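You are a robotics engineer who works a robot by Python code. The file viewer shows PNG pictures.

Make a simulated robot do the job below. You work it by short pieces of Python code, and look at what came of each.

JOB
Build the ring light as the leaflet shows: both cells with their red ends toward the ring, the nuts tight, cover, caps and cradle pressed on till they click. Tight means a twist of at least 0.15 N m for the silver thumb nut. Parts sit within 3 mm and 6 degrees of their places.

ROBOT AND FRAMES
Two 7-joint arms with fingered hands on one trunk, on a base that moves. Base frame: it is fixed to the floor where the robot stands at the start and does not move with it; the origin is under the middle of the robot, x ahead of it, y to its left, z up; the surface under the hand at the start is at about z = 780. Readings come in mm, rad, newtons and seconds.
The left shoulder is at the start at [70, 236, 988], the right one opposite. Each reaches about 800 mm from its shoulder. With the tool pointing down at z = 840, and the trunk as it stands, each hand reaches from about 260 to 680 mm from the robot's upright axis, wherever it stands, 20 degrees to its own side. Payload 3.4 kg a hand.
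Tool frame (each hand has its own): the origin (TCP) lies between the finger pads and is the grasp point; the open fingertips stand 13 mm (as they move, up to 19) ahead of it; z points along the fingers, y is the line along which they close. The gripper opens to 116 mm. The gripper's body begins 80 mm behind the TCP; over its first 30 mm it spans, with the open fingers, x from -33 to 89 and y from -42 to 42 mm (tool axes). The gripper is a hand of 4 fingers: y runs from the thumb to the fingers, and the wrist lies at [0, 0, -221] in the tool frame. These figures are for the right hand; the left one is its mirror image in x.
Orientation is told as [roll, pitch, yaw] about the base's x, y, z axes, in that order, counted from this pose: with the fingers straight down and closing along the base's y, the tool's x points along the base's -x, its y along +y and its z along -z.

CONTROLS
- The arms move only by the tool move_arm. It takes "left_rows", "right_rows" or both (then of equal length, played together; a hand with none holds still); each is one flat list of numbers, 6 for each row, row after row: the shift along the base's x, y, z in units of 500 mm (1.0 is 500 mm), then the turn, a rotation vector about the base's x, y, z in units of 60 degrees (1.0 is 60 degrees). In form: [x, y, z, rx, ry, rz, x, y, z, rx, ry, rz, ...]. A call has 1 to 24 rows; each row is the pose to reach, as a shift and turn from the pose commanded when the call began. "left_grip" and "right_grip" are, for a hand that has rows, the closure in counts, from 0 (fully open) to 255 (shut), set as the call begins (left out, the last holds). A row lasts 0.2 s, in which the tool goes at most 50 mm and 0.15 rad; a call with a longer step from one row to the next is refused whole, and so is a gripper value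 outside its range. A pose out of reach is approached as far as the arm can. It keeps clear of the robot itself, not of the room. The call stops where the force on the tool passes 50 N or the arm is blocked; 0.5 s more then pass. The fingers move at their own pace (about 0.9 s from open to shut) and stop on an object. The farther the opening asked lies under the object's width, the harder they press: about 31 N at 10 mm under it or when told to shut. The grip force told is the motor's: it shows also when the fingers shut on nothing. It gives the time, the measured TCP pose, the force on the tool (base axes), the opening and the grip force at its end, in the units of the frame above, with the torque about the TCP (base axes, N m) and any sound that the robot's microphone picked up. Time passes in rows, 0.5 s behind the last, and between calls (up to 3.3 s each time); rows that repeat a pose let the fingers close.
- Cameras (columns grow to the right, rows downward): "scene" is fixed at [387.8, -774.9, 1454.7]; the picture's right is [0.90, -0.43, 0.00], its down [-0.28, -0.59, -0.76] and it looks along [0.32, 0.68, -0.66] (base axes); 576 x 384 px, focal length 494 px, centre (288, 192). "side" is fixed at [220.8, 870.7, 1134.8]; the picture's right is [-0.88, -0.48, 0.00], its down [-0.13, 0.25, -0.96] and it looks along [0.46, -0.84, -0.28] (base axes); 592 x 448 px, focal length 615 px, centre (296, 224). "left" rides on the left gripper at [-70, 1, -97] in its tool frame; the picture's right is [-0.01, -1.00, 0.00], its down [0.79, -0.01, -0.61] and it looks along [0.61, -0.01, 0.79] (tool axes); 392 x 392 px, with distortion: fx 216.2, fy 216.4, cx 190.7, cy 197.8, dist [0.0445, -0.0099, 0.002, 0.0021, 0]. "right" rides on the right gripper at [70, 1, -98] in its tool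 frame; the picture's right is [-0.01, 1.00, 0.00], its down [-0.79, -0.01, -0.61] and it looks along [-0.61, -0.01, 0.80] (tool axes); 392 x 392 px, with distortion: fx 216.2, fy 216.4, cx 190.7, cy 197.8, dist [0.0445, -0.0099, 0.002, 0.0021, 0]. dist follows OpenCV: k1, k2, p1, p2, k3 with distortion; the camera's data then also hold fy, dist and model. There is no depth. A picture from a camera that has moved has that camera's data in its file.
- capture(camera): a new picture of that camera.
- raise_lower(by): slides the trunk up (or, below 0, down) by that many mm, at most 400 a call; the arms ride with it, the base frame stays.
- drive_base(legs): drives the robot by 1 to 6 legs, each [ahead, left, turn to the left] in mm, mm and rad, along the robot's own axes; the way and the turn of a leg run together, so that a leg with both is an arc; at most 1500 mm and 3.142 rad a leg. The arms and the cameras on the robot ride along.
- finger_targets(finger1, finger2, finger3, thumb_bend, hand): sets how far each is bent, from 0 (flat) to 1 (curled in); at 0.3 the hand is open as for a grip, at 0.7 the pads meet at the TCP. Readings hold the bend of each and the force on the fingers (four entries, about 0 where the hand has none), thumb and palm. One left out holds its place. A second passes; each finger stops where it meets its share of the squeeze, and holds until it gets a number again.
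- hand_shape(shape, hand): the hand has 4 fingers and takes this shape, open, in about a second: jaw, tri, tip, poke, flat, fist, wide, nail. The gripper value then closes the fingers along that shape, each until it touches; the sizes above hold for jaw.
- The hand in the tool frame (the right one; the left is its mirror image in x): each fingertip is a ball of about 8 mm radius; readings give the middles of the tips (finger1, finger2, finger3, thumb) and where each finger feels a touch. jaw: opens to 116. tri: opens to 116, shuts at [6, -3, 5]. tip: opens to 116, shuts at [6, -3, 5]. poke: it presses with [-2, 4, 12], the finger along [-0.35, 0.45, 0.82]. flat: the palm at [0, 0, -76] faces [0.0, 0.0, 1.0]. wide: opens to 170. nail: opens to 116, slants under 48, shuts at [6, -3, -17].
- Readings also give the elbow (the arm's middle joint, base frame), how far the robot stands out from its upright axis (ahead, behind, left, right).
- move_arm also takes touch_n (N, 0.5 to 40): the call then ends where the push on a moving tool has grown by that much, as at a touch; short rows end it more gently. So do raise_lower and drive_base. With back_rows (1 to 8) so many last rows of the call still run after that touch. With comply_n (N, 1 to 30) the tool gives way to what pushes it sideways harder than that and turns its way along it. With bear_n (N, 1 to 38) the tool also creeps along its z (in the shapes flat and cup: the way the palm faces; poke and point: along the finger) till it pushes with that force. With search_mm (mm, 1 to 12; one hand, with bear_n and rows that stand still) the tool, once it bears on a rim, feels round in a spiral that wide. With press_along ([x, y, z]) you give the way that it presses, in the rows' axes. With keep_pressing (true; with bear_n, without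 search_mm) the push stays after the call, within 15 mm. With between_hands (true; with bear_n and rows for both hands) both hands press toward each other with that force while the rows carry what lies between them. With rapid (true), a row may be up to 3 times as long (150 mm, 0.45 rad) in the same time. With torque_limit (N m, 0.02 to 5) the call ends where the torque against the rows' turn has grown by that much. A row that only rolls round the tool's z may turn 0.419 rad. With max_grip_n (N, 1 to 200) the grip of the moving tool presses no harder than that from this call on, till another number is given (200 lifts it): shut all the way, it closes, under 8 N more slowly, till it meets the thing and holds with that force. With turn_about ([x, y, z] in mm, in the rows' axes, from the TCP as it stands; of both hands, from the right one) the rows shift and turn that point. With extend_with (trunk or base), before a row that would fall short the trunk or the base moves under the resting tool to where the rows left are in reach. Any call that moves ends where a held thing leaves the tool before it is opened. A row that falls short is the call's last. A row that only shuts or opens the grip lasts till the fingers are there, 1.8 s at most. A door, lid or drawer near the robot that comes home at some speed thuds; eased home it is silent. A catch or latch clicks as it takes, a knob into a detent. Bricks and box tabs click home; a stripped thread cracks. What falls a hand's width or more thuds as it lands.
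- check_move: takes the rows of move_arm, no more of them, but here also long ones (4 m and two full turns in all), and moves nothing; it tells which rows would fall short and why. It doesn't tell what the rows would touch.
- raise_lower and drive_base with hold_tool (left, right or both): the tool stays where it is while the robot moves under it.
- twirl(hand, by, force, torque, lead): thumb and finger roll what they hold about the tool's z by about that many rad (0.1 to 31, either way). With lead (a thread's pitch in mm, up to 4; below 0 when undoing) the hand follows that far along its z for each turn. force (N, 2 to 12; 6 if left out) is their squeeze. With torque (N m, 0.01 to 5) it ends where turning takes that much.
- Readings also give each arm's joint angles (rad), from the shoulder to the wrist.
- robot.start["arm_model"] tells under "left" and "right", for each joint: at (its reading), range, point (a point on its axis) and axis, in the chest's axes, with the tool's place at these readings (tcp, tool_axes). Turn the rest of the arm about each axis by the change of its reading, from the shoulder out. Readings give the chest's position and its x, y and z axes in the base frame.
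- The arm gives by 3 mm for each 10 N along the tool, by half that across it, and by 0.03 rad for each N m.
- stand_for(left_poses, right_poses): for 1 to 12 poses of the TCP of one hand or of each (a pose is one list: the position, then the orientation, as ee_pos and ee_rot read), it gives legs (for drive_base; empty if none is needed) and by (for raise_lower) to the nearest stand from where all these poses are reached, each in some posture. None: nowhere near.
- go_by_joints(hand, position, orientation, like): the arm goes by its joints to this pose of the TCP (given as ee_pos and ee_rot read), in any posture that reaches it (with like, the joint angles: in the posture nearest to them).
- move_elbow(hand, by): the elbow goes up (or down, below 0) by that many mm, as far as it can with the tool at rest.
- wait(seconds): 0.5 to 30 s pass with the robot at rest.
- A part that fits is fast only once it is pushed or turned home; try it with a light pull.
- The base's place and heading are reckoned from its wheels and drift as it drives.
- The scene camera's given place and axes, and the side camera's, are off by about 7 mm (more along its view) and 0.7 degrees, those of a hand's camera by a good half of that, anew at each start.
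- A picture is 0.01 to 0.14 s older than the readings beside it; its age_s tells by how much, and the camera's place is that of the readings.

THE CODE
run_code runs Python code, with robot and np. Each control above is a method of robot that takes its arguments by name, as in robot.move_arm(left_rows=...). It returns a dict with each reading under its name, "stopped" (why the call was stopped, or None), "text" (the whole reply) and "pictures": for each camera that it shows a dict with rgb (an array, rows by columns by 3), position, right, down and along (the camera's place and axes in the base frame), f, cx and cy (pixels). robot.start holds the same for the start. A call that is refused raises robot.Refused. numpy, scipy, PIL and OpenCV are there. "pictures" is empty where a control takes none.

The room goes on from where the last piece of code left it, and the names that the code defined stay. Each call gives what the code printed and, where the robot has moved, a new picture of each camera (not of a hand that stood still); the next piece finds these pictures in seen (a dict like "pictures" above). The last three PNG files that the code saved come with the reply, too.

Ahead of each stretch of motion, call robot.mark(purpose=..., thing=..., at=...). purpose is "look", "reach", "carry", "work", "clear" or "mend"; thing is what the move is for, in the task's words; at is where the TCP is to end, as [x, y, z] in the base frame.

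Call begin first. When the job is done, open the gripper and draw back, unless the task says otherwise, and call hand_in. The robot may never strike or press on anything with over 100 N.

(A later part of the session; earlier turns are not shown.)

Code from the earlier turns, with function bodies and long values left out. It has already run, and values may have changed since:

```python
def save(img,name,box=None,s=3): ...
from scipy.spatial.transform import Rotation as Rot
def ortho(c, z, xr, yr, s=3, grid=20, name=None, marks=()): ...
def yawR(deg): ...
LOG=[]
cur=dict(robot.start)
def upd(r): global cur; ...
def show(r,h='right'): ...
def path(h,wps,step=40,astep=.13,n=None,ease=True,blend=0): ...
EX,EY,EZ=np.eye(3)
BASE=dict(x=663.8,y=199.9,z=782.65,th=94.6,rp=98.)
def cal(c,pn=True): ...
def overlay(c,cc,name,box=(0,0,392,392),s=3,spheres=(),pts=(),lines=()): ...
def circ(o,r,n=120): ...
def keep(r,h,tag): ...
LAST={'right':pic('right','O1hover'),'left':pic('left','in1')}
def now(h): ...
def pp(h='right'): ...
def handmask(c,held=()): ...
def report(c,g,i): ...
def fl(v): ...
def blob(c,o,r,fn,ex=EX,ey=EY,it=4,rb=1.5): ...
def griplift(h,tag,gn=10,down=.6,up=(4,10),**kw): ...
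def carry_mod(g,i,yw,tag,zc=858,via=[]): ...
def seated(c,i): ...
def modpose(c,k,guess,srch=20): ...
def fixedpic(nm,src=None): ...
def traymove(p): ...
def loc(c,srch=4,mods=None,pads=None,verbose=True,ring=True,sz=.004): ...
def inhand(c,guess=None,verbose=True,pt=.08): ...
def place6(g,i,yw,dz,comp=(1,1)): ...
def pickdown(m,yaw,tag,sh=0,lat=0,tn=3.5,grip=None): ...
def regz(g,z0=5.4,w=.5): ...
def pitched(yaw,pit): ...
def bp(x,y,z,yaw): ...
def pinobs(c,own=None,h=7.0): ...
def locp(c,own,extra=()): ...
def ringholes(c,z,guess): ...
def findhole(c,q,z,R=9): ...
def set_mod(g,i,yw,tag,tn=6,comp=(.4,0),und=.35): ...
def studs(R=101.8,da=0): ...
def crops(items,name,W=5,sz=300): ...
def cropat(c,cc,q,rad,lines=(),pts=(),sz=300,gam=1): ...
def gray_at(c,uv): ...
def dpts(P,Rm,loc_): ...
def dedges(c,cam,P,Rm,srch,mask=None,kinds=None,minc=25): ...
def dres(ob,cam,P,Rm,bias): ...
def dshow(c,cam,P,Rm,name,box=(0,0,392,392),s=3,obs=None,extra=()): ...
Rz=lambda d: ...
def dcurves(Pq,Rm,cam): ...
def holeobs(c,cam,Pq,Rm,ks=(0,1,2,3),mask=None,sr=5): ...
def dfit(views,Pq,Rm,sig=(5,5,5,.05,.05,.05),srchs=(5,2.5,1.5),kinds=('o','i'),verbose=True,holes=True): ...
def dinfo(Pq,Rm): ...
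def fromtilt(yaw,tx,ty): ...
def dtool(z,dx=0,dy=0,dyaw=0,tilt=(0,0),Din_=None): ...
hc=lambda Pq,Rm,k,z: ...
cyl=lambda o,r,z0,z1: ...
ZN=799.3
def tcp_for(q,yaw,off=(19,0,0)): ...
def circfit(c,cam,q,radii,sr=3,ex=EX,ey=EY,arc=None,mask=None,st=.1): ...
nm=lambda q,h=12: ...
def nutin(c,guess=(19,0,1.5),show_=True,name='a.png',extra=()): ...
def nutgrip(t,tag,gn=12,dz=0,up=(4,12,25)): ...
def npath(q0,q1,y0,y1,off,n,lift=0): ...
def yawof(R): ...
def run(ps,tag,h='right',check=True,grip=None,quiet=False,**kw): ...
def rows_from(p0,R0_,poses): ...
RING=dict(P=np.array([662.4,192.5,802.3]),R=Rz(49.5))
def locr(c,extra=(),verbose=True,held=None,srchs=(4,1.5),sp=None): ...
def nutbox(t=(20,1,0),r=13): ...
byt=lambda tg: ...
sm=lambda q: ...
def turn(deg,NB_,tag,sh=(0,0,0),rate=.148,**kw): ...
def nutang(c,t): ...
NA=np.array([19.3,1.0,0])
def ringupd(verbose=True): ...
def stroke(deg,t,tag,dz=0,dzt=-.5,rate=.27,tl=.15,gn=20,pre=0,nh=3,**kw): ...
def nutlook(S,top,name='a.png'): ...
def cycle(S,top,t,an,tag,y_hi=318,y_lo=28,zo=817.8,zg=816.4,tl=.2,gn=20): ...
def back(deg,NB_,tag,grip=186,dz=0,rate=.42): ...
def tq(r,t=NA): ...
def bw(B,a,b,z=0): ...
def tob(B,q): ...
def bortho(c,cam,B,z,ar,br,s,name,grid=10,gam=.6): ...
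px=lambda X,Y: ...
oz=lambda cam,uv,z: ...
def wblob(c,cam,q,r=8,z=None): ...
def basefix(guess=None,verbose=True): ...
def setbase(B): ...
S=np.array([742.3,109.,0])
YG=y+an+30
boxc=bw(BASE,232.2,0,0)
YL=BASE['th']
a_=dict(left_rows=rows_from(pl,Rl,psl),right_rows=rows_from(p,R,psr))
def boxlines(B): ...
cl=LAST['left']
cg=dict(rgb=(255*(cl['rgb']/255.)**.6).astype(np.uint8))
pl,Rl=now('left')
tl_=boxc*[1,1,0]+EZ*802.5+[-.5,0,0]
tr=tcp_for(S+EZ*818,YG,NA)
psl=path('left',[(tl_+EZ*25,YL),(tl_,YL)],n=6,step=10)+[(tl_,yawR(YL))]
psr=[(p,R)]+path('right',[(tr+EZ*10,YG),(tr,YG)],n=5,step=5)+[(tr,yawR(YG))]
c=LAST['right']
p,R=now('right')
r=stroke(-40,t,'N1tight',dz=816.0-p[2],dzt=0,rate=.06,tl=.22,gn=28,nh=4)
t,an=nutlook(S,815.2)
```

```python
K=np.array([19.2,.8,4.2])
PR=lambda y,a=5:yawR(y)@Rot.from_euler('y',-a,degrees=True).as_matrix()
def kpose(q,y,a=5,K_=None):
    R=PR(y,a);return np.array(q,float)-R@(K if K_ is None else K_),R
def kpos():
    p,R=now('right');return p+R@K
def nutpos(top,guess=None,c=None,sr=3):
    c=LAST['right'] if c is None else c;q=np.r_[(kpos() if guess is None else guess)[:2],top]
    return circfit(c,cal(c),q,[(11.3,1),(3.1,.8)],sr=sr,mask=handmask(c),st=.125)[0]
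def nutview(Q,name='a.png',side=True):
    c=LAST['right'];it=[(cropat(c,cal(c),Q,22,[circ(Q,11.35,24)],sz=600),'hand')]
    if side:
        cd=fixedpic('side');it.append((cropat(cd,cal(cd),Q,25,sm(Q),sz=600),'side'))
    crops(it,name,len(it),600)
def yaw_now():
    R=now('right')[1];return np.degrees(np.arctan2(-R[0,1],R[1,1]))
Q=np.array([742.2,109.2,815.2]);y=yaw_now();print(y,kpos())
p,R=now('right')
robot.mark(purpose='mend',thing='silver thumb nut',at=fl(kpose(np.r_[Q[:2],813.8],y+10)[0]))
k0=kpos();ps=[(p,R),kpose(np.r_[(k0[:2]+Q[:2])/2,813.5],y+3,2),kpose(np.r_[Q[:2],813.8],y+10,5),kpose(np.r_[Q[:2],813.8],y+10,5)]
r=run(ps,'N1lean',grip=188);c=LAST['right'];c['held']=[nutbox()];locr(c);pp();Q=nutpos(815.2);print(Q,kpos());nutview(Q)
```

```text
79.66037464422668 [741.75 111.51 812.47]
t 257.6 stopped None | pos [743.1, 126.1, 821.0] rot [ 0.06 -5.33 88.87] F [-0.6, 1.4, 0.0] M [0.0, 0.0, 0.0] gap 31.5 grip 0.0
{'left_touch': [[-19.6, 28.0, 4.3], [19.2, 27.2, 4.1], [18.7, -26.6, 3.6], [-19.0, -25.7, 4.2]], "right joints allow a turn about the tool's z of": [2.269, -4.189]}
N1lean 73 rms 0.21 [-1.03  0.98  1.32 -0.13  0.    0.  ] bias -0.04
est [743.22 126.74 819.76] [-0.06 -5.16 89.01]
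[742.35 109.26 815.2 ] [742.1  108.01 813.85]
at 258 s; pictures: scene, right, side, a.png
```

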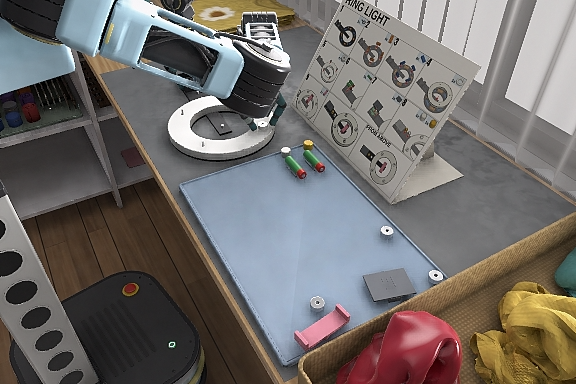

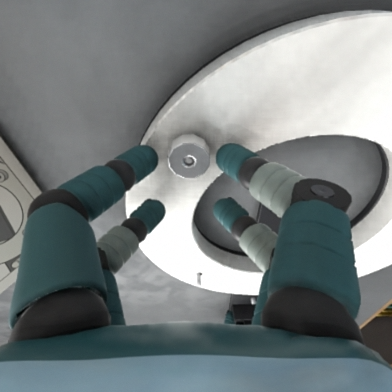

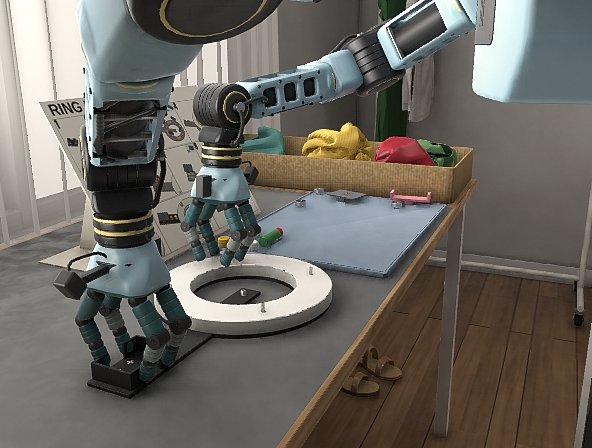

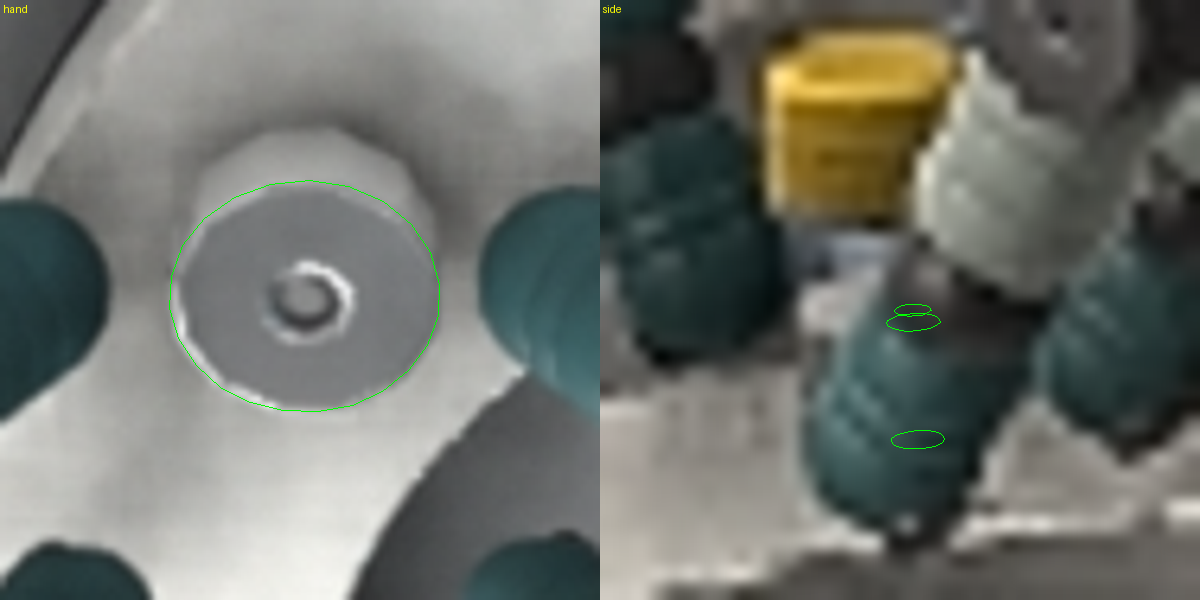

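```python
ZG=812.6;ZO=813.9
def nstroke(deg,Q,tag,zg=ZG,dzt=0,rate=.27,tl=.15,gn=22,nh=3,grip=255,**kw):
    p,R=now('right');k=kpos();sh=np.r_[(Q[:2]-k[:2])*.8,zg-k[2]] if Q is not None else np.zeros(3)
    tot=np.radians(deg);n=int(np.ceil(abs(tot)/rate))+1;v=np.ones(n);v[0]=.5;v[-1]=.5
    rows=(list(sh/500)+[0,0,0])*nh
    for u in np.cumsum(v)/v.sum(): rows+=list((sh+EZ*dzt*u)/500)+[0,0,tot*u/np.radians(60)]
    if rate>.15:kw['rapid']=True
    if grip is not None:kw.update(right_grip=grip,max_grip_n=gn)
    if tl:kw['torque_limit']=tl
    r=upd(robot.move_arm(right_rows=[float(x) for x in rows],turn_about=[float(x) for x in R@K],**kw));c=keep(r,'right',tag);show(r,'right')
    c['held']=[nutbox()];locr(c);print('K',kpos(),'yaw %.1f'%yaw_now(),'torque about stud %.3f'%tq(r,K),r.get('right_touch'),r['right_finger forces'],[v for k_,v in r.items() if 'allow' in k_ or 'sound' in k_ or 'hear' in k_],'left F',r['left_contact_force'],r['left_moment']);return r
robot.mark(purpose='work',thing='silver thumb nut',at=fl(kpose(np.r_[Q[:2],ZG],-20)[0]))
r=nstroke(-112,Q,'N1tight2',rate=.11,tl=.22,gn=24)
Q=nutpos(815.);print(Q);nutview(Q)
```

```text
t 262.5 stopped stopped in row 19 (right hand): the held thing left the tool; the commanded pose is now the measured one | pos [758.6, 110.7, 820.5] rot [-0.23 -4.93  5.16] F [-3.5, 0.5, 0.3] M [0.01, 0.01, 0.01] gap 0.0 grip 24.1
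few edges 4
K [740.27 109.01 813.61] yaw 5.3 torque about stud 0.023 None [0.1, 0.0, 0.1, 0.0, 0.0, 0.1] [[0.698, -5.76]] left F [0.1, 0.7, 1.6] [0.02, 0.02, 0.3]
[736.77 105.51 815.  ]
at 262 s; pictures: scene, right, side, a.png
```

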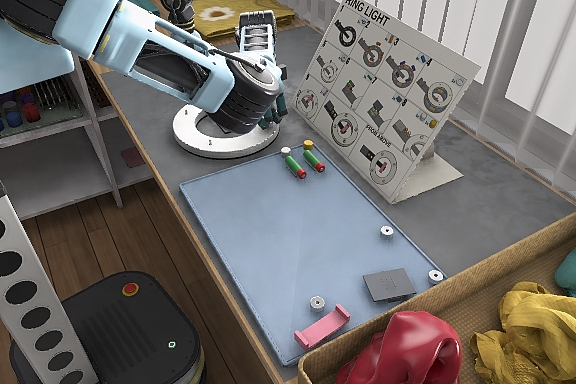

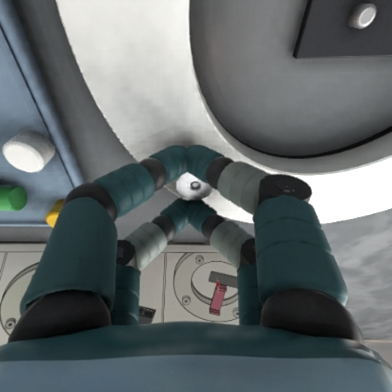

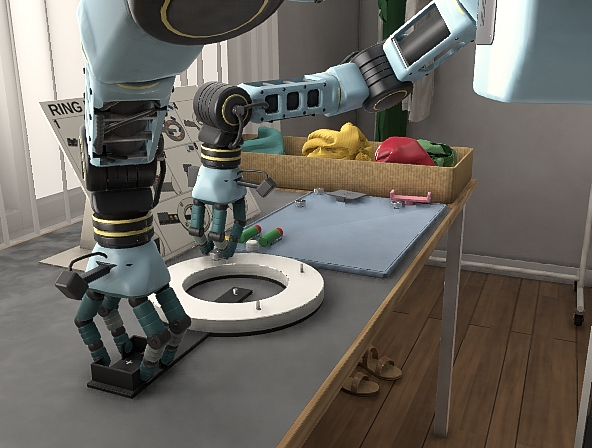

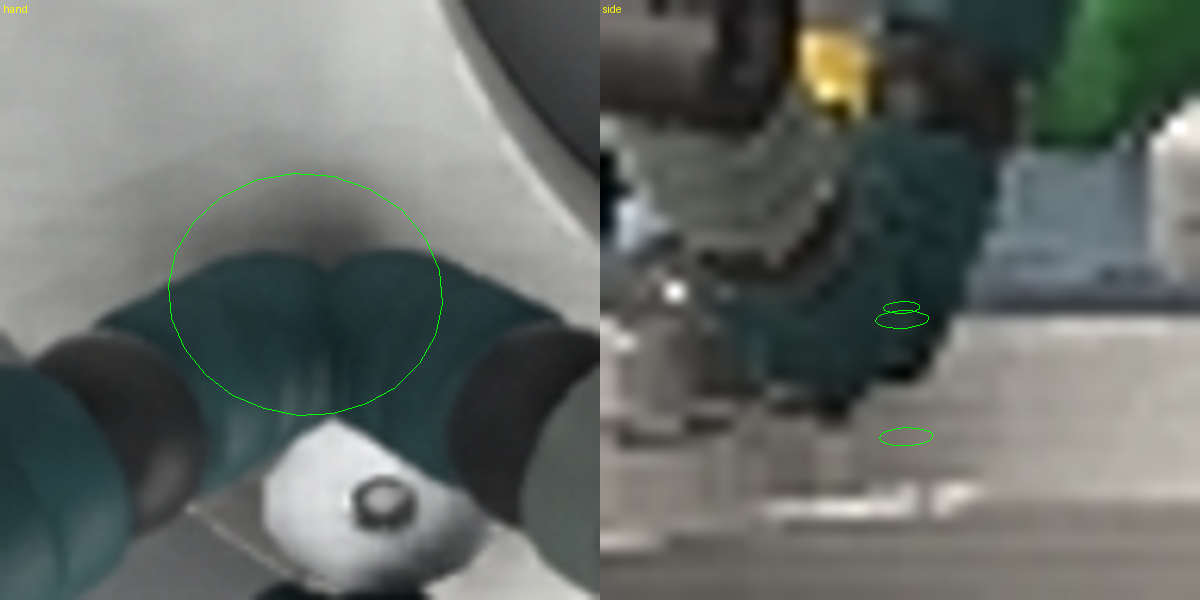

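```python
print(r['right_fingertips'],r['right_contact_force'],r['left_fingertips'],r['left_touch'])
c=LAST['right'];c['pn']=np.zeros(6);cc=cal(c)
cd=fixedpic('side');a2,b2,ob=dfit([(cd,cal(cd),None)],np.array([680,178,802.4]),RING['R'],sig=(10,10,.1,.001,.001,.05),srchs=(6,4,3,1.5),holes=False);print(a2)
B=dict(BASE);B.update(x=a2[0]+.3,y=a2[1]-.2);d=boxc[:2]-a2[:2];B['th']=float(np.degrees(np.arctan2(d[1],d[0])));print(B['th']);setbase(B)
c['held']=[];locr(c);pp();S=studs(101.9)[2];print(S)
Q,s_=circfit(c,cal(c),np.r_[S[:2],815.],[(3.1,1),(1.9,.5)],sr=3);print(Q,kpos());nutview(Q)
keep(r,'left','Lheld');cl=LAST['left'];cg=dict(rgb=(255*(cl['rgb']/255.)**.6).astype(np.uint8));overlay(cg,cal(cl),'b.png',(90,80,290,350),4,lines=boxlines(BASE))
print(type(LOG),len(LOG),type(LOG[-1]))
for e in LOG[-12:]:
    if isinstance(e,dict):print(e['t'],e['right_fingertips'],e['right_bend'],e['right_gripper_force'])
```

```text
[[19.3, 4.8, 2.6], [-19.8, 4.2, 4.4], [-19.4, -2.9, 4.1], [19.5, -5.4, 3.4]] [-3.5, 0.5, 0.3] [[-19.6, 28.4, 3.4], [19.7, 28.4, 4.2], [18.8, -28.5, 3.6], [-18.9, -27.1, 4.1]] [[-18.2, 28.8, 3.4], [18.1, 27.1, 3.7], [19.5, -27.1, 4.4], [-19.0, -25.5, 3.8]]
{'i': (66, 0.03, 0.19), 'o': (56, -0.03, 0.17)} bias 0.06 []
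holes []
sd [0.29 0.45 0.1  0.05 0.05 2.87]
[679.98 179.22 802.42]
94.43244242391621
N1tight2 12 rms 0.17 [ 0.84 -0.35  0.63 -0.   -0.01 -0.  ] bias 0.03
est [759.88 109.61 820.05] [-0.29 -4.84  5.29]
[757.69 112.75 784.89]
[758.79 113.65 815.  ] [741.11 108.66 814.25]
<class 'list'> 103 <class 'dict'>
226.4 [[19.1, 16.0, 2.8], [-18.7, 3.5, 4.6], [-18.5, -3.9, 4.0], [19.2, -13.1, 2.7]] [0.65, 0.72, 0.72, 0.65] 20.1
229.8 [[19.0, 23.7, 4.8], [-19.0, 22.3, 4.4], [-19.0, -21.5, 3.4], [18.3, -21.9, 5.0]] [0.6, 0.6, 0.6, 0.61] 0.1
235.1 [[19.7, 16.3, 4.3], [-19.0, 5.8, 4.3], [-18.6, -4.3, 2.6], [17.8, -14.6, 4.6]] [0.64, 0.72, 0.72, 0.64] 19.9
238.0 [[19.7, 16.3, 4.3], [-19.0, 5.8, 4.3], [-18.6, -4.3, 2.6], [17.8, -14.6, 4.6]] [0.64, 0.72, 0.72, 0.64] 20.4
241.8 [[19.3, 22.9, 4.1], [-18.5, 23.7, 4.0], [-18.8, -23.2, 3.7], [18.2, -24.0, 5.4]] [0.6, 0.6, 0.6, 0.6] 0.0
247.0 [[18.3, 6.7, 4.5], [-19.0, 4.0, 4.9], [-18.6, -3.6, 5.0], [19.2, -4.3, 4.4]] [0.71, 0.71, 0.72, 0.7] 19.7
250.5 [[18.9, 5.5, 4.3], [-19.0, 4.0, 4.9], [-19.2, -3.4, 4.8], [18.3, -2.2, 2.9]] [0.71, 0.72, 0.72, 0.7] 20.8
252.0 [[19.2, 23.9, 5.2], [-18.9, 24.2, 4.8], [-19.0, -24.1, 5.1], [17.9, -24.6, 5.0]] [0.59, 0.59, 0.59, 0.59] 0.0
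253.4 [[19.2, 23.9, 5.2], [-18.9, 24.2, 4.8], [-19.0, -24.1, 5.1], [17.9, -24.6, 5.0]] [0.59, 0.59, 0.59, 0.59] 0.0
255.8 [[19.3, 17.3, 3.4], [-18.8, 12.5, 6.4], [-19.2, 3.1, -1.0], [19.1, -16.2, 4.3]] [0.64, 0.66, 0.76, 0.64] 12.6
257.6 [[18.8, 23.4, 3.9], [-19.1, 24.1, 5.5], [-18.5, -23.1, 3.9], [18.3, -23.1, 3.6]] [0.6, 0.59, 0.6, 0.59] 0.0
262.5 [[19.3, 4.8, 2.6], [-19.8, 4.2, 4.4], [-19.4, -2.9, 4.1], [19.5, -5.4, 3.4]] [0.72, 0.72, 0.72, 0.74] 24.1
at 262 s; pictures: a.png, b.png
```

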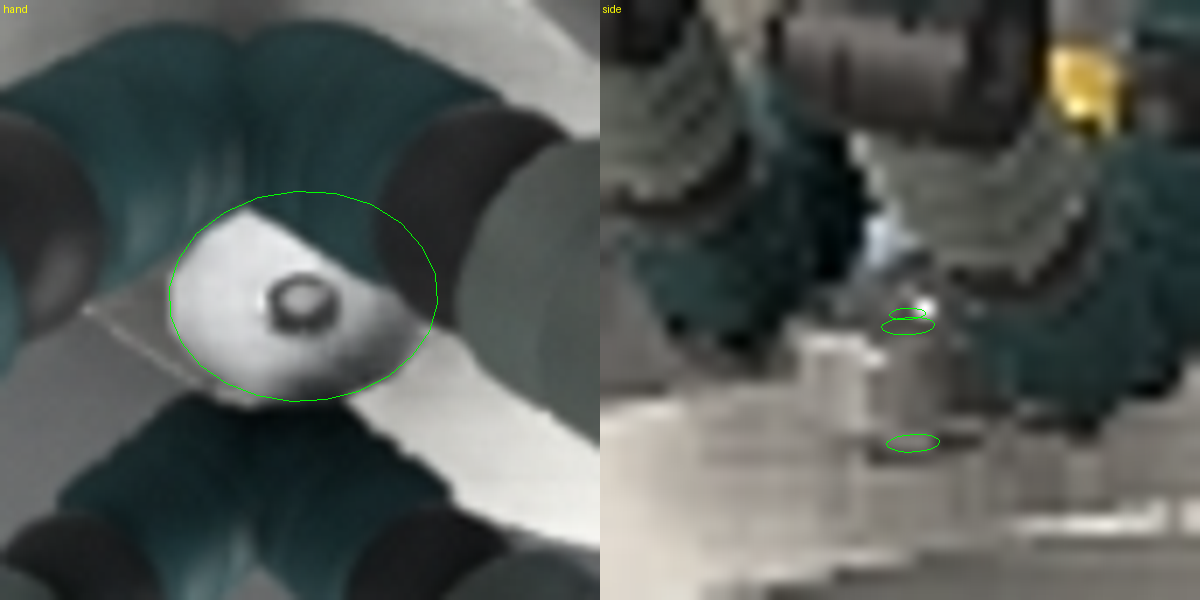

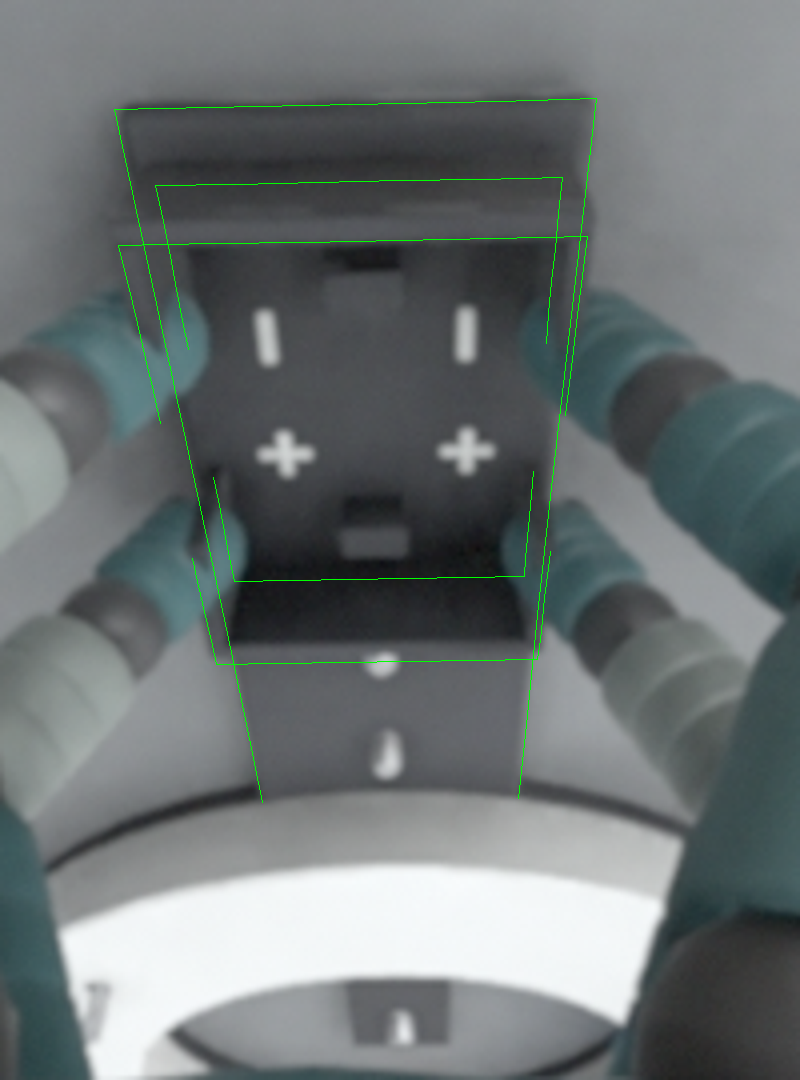

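```python
print(r['left_finger forces'],r['left_bend'],r['left_moment'])
Q=np.array([758.7,113.5,815.]);p,R=now('right');pl,Rl=now('left');k0=kpos();y=yaw_now()
YT=95
robot.mark(purpose='mend',thing='silver thumb nut',at=fl(kpose(np.r_[Q[:2],ZO],YT)[0]))
ps=[(p,R),(p,R),kpose(np.r_[k0[:2]*.6+Q[:2]*.4+[0,2],ZO+.5],y),kpose(np.r_[Q[:2],ZO+.5],y+3)]+[kpose(np.r_[Q[:2],ZO],y+(YT-y)*u) for u in(.12,.32,.54,.76,.92,1,1)]
psl=[(pl,Rz(2.5*min(1,(i+1)/5))@Rl) for i in range(len(ps))]
a_=dict(left_rows=rows_from(pl,Rl,psl),right_rows=rows_from(p,R,ps));print(robot.check_move(**a_)['text'][:80])
r=upd(robot.move_arm(**a_,right_grip=180,left_grip=255,max_grip_n=12,rapid=True));keep(r,'right','N1re3');keep(r,'left','Lease');show(r,'right');show(r,'left');print(r['left_fingertips'],r['left_finger forces'],r.get('right_touch'))
c=LAST['right'];c['held']=[nutbox()];locr(c);pp();Q=nutpos(815.);print(Q,kpos());nutview(Q)
```

```text
[18.0, 19.0, 17.8, 0.0, 19.0, 0.1] [0.55, 0.56, 0.56, 0.55] [0.02, 0.02, 0.3]
every row is in reach
left fingertips at the last pose, as now bent (base frame)
t 265.2 stopped None | pos [757.2, 133.8, 820.9] rot [ 0.06 -4.87 94.71] F [-0.7, -0.7, 0.6] M [-0.03, 0.0, 0.01] gap 33.9 grip 0.1
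t 265.2 stopped None | pos [661.3, 408.6, 801.0] rot [-0.17  0.46 94.6 ] F [-2.3, 1.7, -1.2] M [0.04, -0.06, -0.18] gap 43.4 grip 12.2
[[-19.5, 30.4, 4.2], [19.4, 29.1, 4.8], [18.8, -28.5, 3.6], [-18.9, -27.1, 4.1]] [10.3, 11.5, 9.7, 0.1, 10.2, 0.0] None
N1re3 78 rms 0.17 [-1.01  0.19  0.03 -0.17 -0.02  0.  ] bias -0.03
est [758.3  131.69 819.02] [ 0.1  -4.82 94.75]
[758.55 113.79 815.  ] [759.05 112.91 813.22]
at 265 s; pictures: scene, right, side, a.png
```

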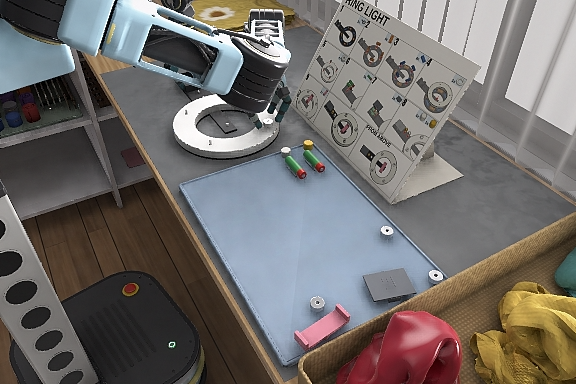

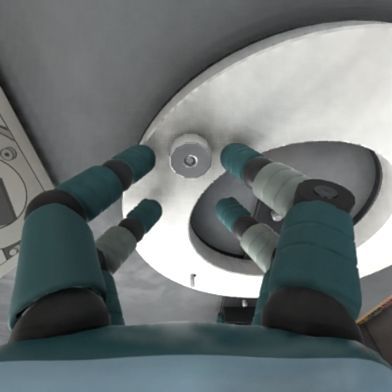

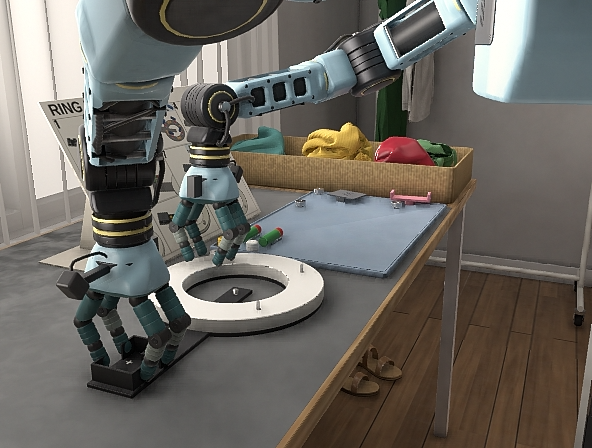

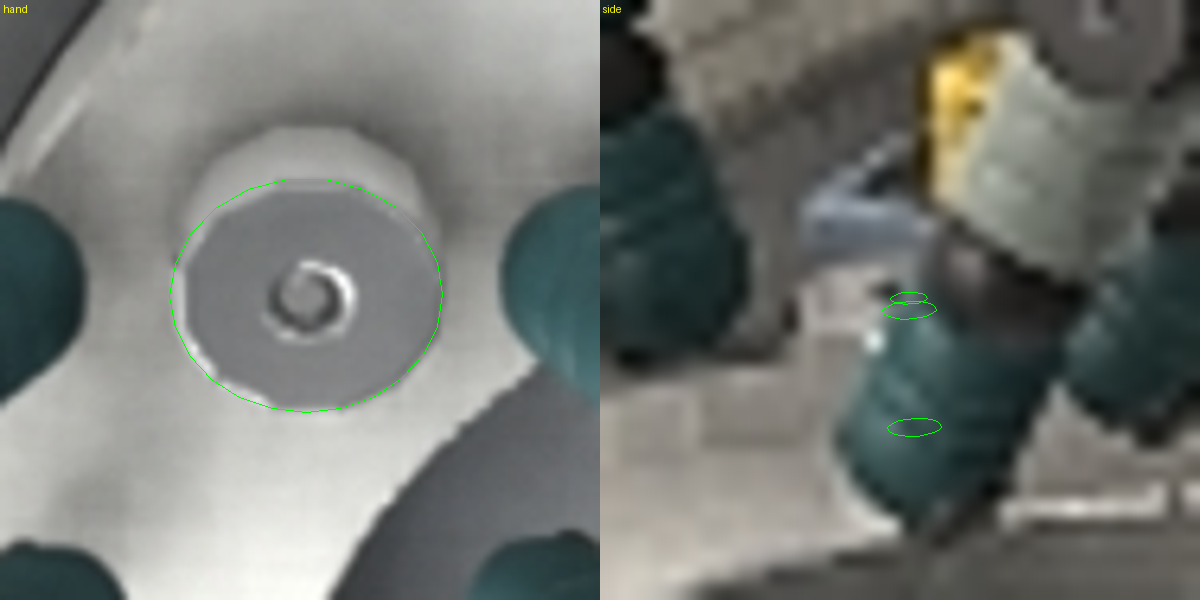

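```python
robot.mark(purpose='work',thing='silver thumb nut',at=fl(kpose(np.r_[Q[:2],ZG],70)[0]))
its=[]
def obsnut(top=815.):
    Qn=nutpos(top);p,R=now('right');d=R.T@np.r_[(Qn-kpos())[:2],0];print('   nut off pinch',d[:2],'tips',np.array(cur['right_fingertips'])[[0,3]].tolist());its.append((cropat(LAST['right'],cal(LAST['right']),Qn,20,[],sz=450),'%.1f'%yaw_now()));return Qn,d
r=nstroke(-7,Q,'N1s1',rate=.06,tl=.25,gn=24,nh=4);Qn,d=obsnut()
for i in range(2):
    if r['stopped'] or np.hypot(*d[:2])>2.2 or tq(r,K)>.2:break
    r=nstroke(-7,None,'N1s%d'%(i+2),rate=.06,tl=.25,nh=0,grip=None);Qn,d=obsnut()
crops(its,'a.png',3,450)
```

```text
t 267.3 stopped None | pos [758.6, 131.4, 819.0] rot [ 0.29 -5.21 87.78] F [-1.9, -0.7, 0.6] M [0.0, 0.04, 0.05] gap 11.0 grip 23.8
N1s1 49 rms 0.17 [ 0.44  0.56  0.02 -0.08 -0.   -0.  ] bias -0.07
K [759.06 113.46 811.79] yaw 87.9 torque about stud 0.085 [[18.0, 13.4, 4.3], None, None, [18.8, -9.7, 1.6]] [20.8, 0.0, 0.0, 0.0, 18.7, 0.1] [[2.269, -4.189]] left F [0.9, 0.2, 2.0] [-0.01, -0.01, -0.01]
   nut off pinch [-0.48  0.39] tips [[18.8, 14.7, 3.3], [18.2, -11.5, 1.8]]
t 268.7 stopped None | pos [761.9, 133.6, 818.9] rot [ 0.06 -5.1  81.07] F [-0.2, 1.7, -0.2] M [0.0, 0.03, 0.09] gap 10.2 grip 24.6
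N1s2 52 rms 0.17 [-0.29  0.69 -0.37 -0.04  0.01 -0.  ] bias -0.05
K [758.53 114.3  812.2 ] yaw 81.1 torque about stud 0.100 [[19.4, 11.9, 3.7], None, None, [19.5, -9.7, 2.7]] [18.9, 0.1, 0.0, 0.0, 20.0, 0.1] [[2.094, -4.363]] left F [-0.4, 0.0, 2.5] [0.01, -0.02, 0.01]
   nut off pinch [ 0.35 -0.18] tips [[19.2, 14.4, 2.2], [17.8, -12.5, 2.6]]
t 270.1 stopped None | pos [762.9, 131.9, 819.5] rot [ 0.34 -4.98 74.2 ] F [0.2, -0.2, -0.6] M [0.0, -0.01, 0.09] gap 10.3 grip 23.8
N1s3 52 rms 0.20 [-0.41  0.12 -0.26 -0.06  0.01  0.  ] bias -0.09
K [758.56 113.76 812.04] yaw 74.3 torque about stud 0.085 [[18.9, 12.4, 3.3], None, None, [18.1, -9.8, 2.7]] [21.0, 0.0, 0.1, 0.1, 20.4, 0.0] [[1.92, -4.538]] left F [1.2, 0.6, 1.5] [-0.02, -0.01, 0.0]
   nut off pinch [-0.39 -0.02] tips [[19.2, 14.4, 2.2], [17.8, -12.5, 2.6]]
at 270 s; pictures: scene, right, side, a.png
```

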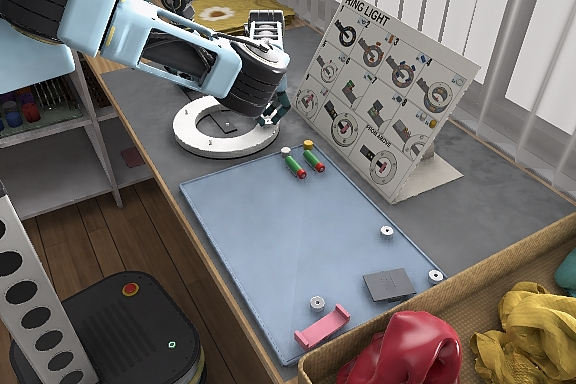

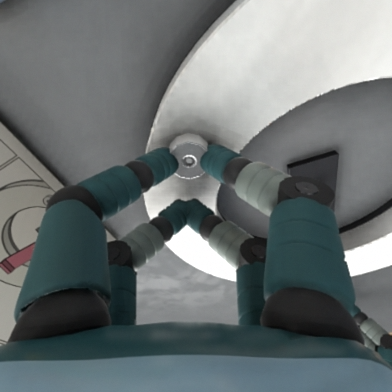

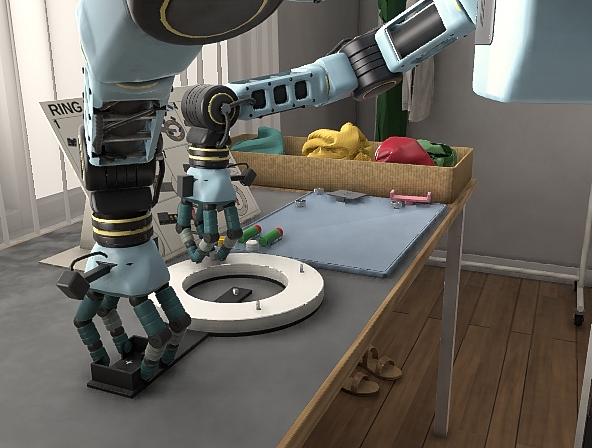

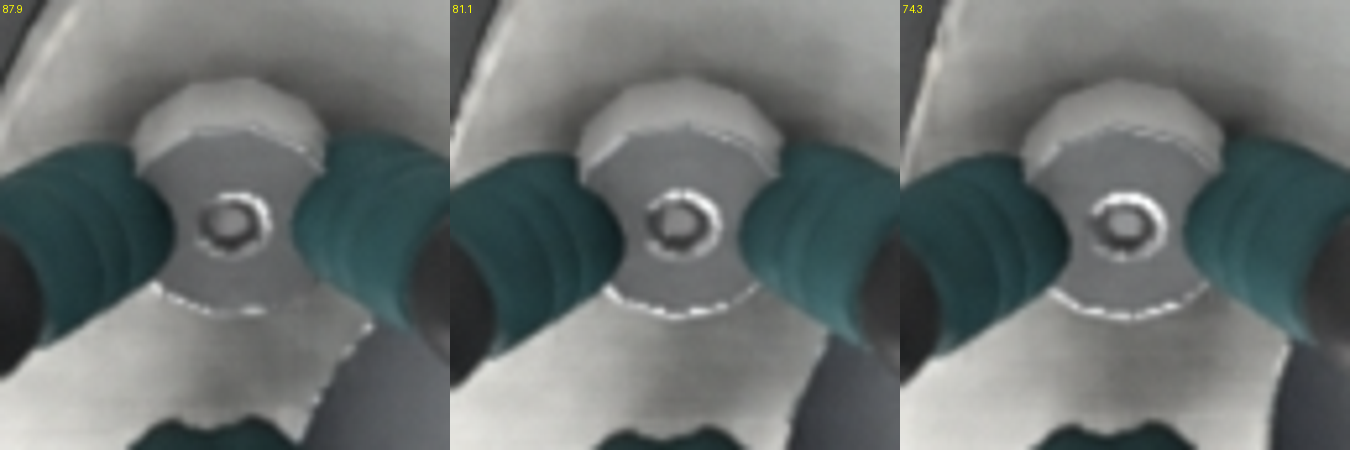

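```python
r=upd(robot.wait(seconds=.5));print({k:v for k,v in r.items() if k.startswith('right') and ('force' in k or 'moment' in k or 'touch' in k or 'tips' in k or 'gap' in k or 'bend' in k)},tq(r,K))
c=keep(r,'right','N1rest');save(c['rgb'],'a.png',(120,110,270,250),7)
cd=fixedpic('side');cropat(cd,cal(cd),Q,35,sm(Q),sz=800).save('b.png')
```

```text
{'right_contact_force': [-1.0, 0.6, 0.4], 'right_mean force': [-0.45, -0.25, 0.08], 'right_moment': [0.03, 0.01, 0.1], 'right_finger_gap': 11.1, 'right_gripper_force': 23.9, 'right_bend': [0.66, 0.73, 0.72, 0.65], 'right_finger forces': [21.0, 0.1, 0.0, 0.0, 20.6, 0.1], 'right_fingertips': [[19.2, 14.4, 2.2], [-18.0, 2.1, 4.3], [-19.2, -3.7, 3.5], [17.8, -12.5, 2.6]], 'right_touch': [[18.7, 13.0, 3.7], None, None, [18.5, -10.3, 3.6]]} 0.12176602038320236
at 271 s; pictures: scene, side, a.png, b.png
```

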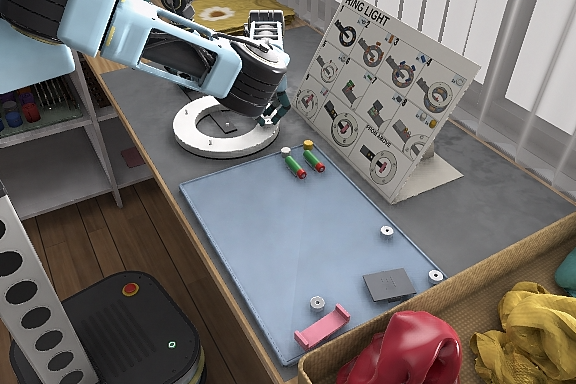

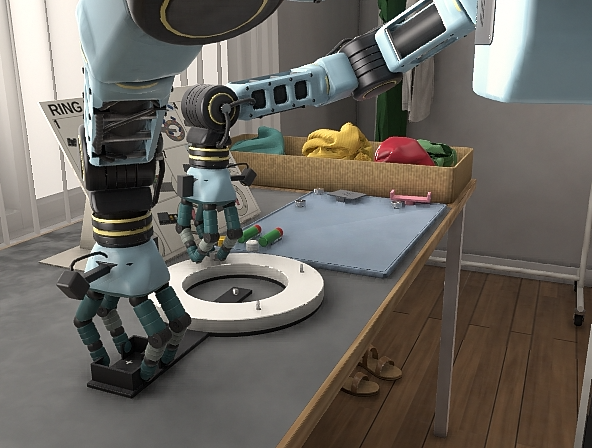

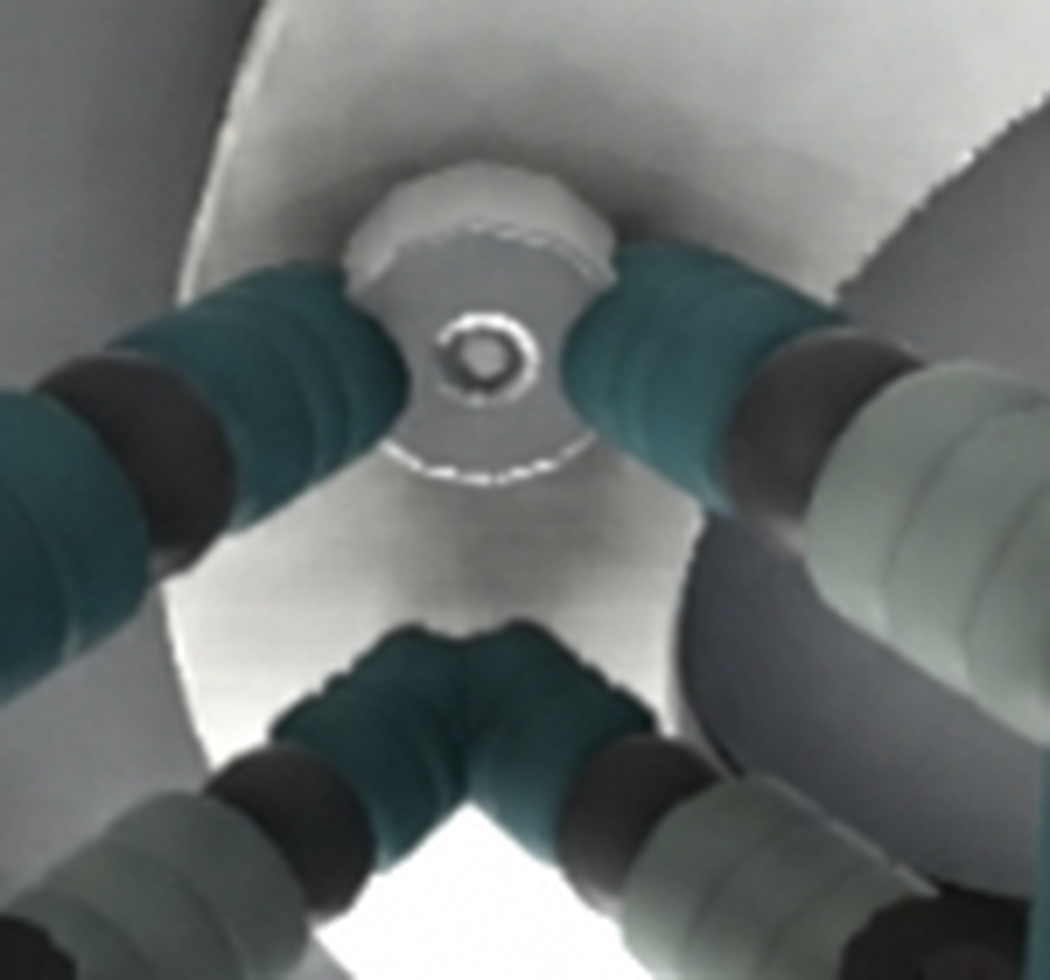

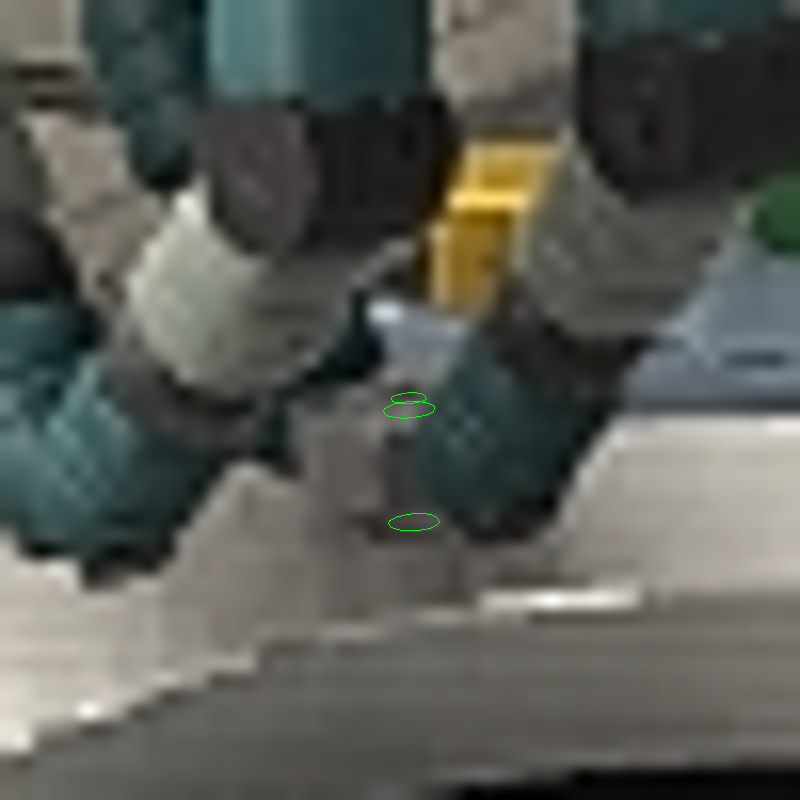

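```python
its=[]
r=nstroke(-8,None,'N1s4',rate=.06,tl=.3,gn=200,nh=3);Qn,d=obsnut()
crops(its,'a.png',1,450)
```

```text
t 272.6 stopped None | pos [765.3, 131.2, 818.5] rot [ 0.06 -5.16 66.29] F [-0.9, 1.2, 0.2] M [0.03, -0.02, 0.19] gap 10.5 grip 30.9
N1s4 52 rms 0.27 [ 0.   -0.21  0.97 -0.04  0.01  0.  ] bias 0.03
K [758.43 113.57 812.2 ] yaw 66.3 torque about stud 0.216 [[18.7, 11.8, 2.6], None, None, [17.3, -10.5, 3.2]] [28.3, 0.1, 0.0, 0.0, 27.9, 0.0] [[1.745, -4.538]] left F [0.8, -0.5, 2.2] [0.0, 0.0, -0.02]
   nut off pinch [-0.61 -0.14] tips [[19.2, 14.4, 2.2], [17.8, -12.5, 2.6]]
at 273 s; pictures: scene, right, side, a.png
```

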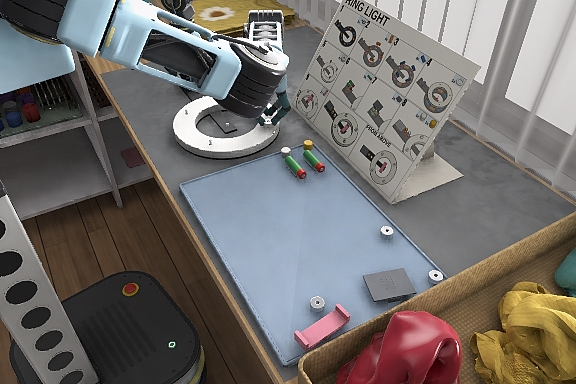

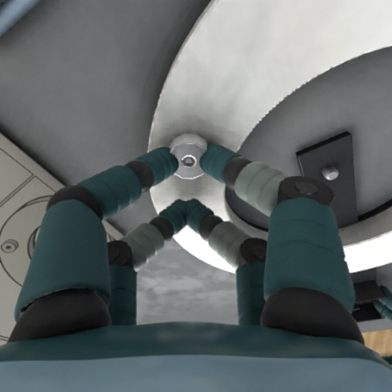

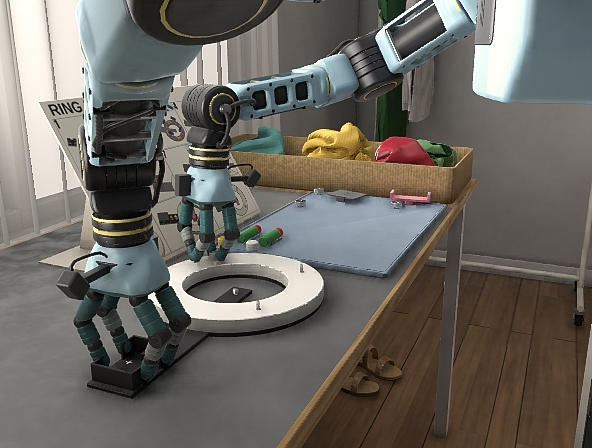

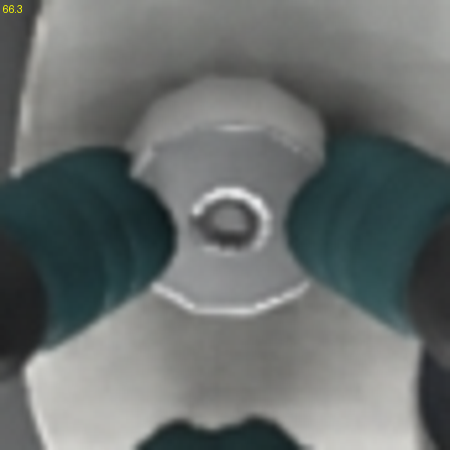

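```python
r=nstroke(-4,None,'N1s5',rate=.05,tl=.1,nh=0,grip=None);Qn,d=obsnut()
crops(its,'a.png',2,450)
```

```text
t 273.8 stopped None | pos [766.1, 131.0, 819.0] rot [ 0.23 -4.98 62.4 ] F [-0.9, 0.7, -0.2] M [0.0, -0.03, 0.33] gap 10.6 grip 31.9
N1s5 49 rms 0.27 [-0.09 -0.1   0.61 -0.04  0.02  0.  ] bias -0.04
K [758.45 113.82 812.2 ] yaw 62.6 torque about stud 0.352 [[17.9, 11.6, 3.0], None, None, [18.4, -10.1, 3.2]] [29.2, 0.1, 0.0, 0.0, 29.2, 0.1] [[1.745, -4.712]] left F [0.5, 0.6, 1.6] [0.02, -0.01, 0.0]
   nut off pinch [-0.39 -0.22] tips [[19.2, 14.4, 2.2], [17.8, -12.5, 2.6]]
at 274 s; pictures: scene, right, side, a.png
```

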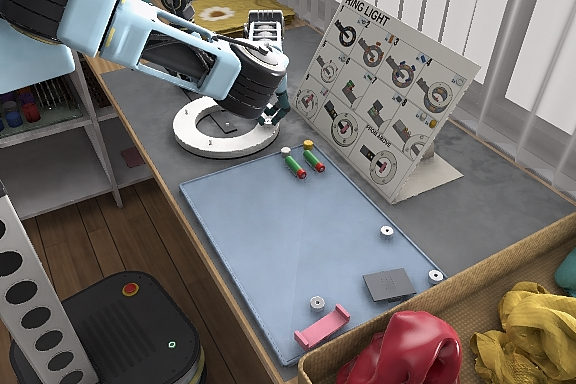

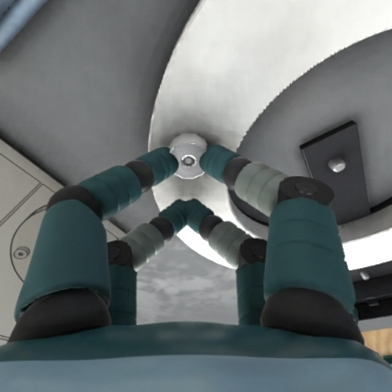

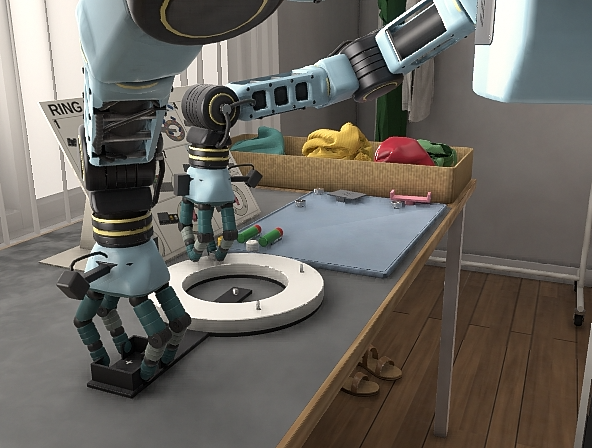

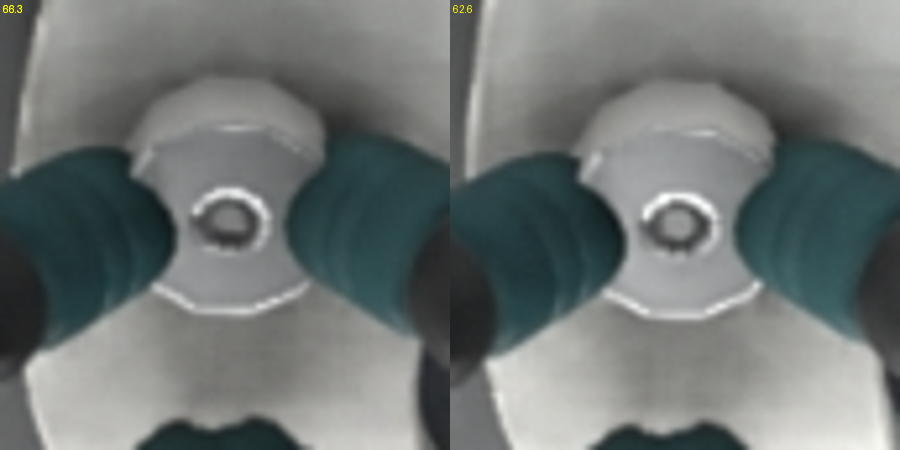

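```python
print([k for k in r if k not in robot.start])
cs=fixedpic('scene');ccs=cal(cs)
NUT={k:findhole(ccs,np.array(q,float),ZN,R=6) for k,q in dict(N2=(819,-286),N3=(835,-407),N4=(631.5,-371.5)).items()};print(NUT)
ortho(ccs,790,(540,880),(-470,-240),3.5,20,'a.png',marks=list(NUT.values()))
c2=byt('Dpre');ortho(cal(c2),790,(760,880),(-340,-220),7,10,'b.png',marks=list(NUT.values()));
```

```text
['left_touch', 'right_touch', "right joints allow a turn about the tool's z of"]
{'N2': array([ 818.96, -286.3 ,  799.3 ]), 'N3': array([ 833.24, -407.92,  799.3 ]), 'N4': array([ 630.09, -371.35,  799.3 ])}
at 274 s; pictures: a.png, b.png
```

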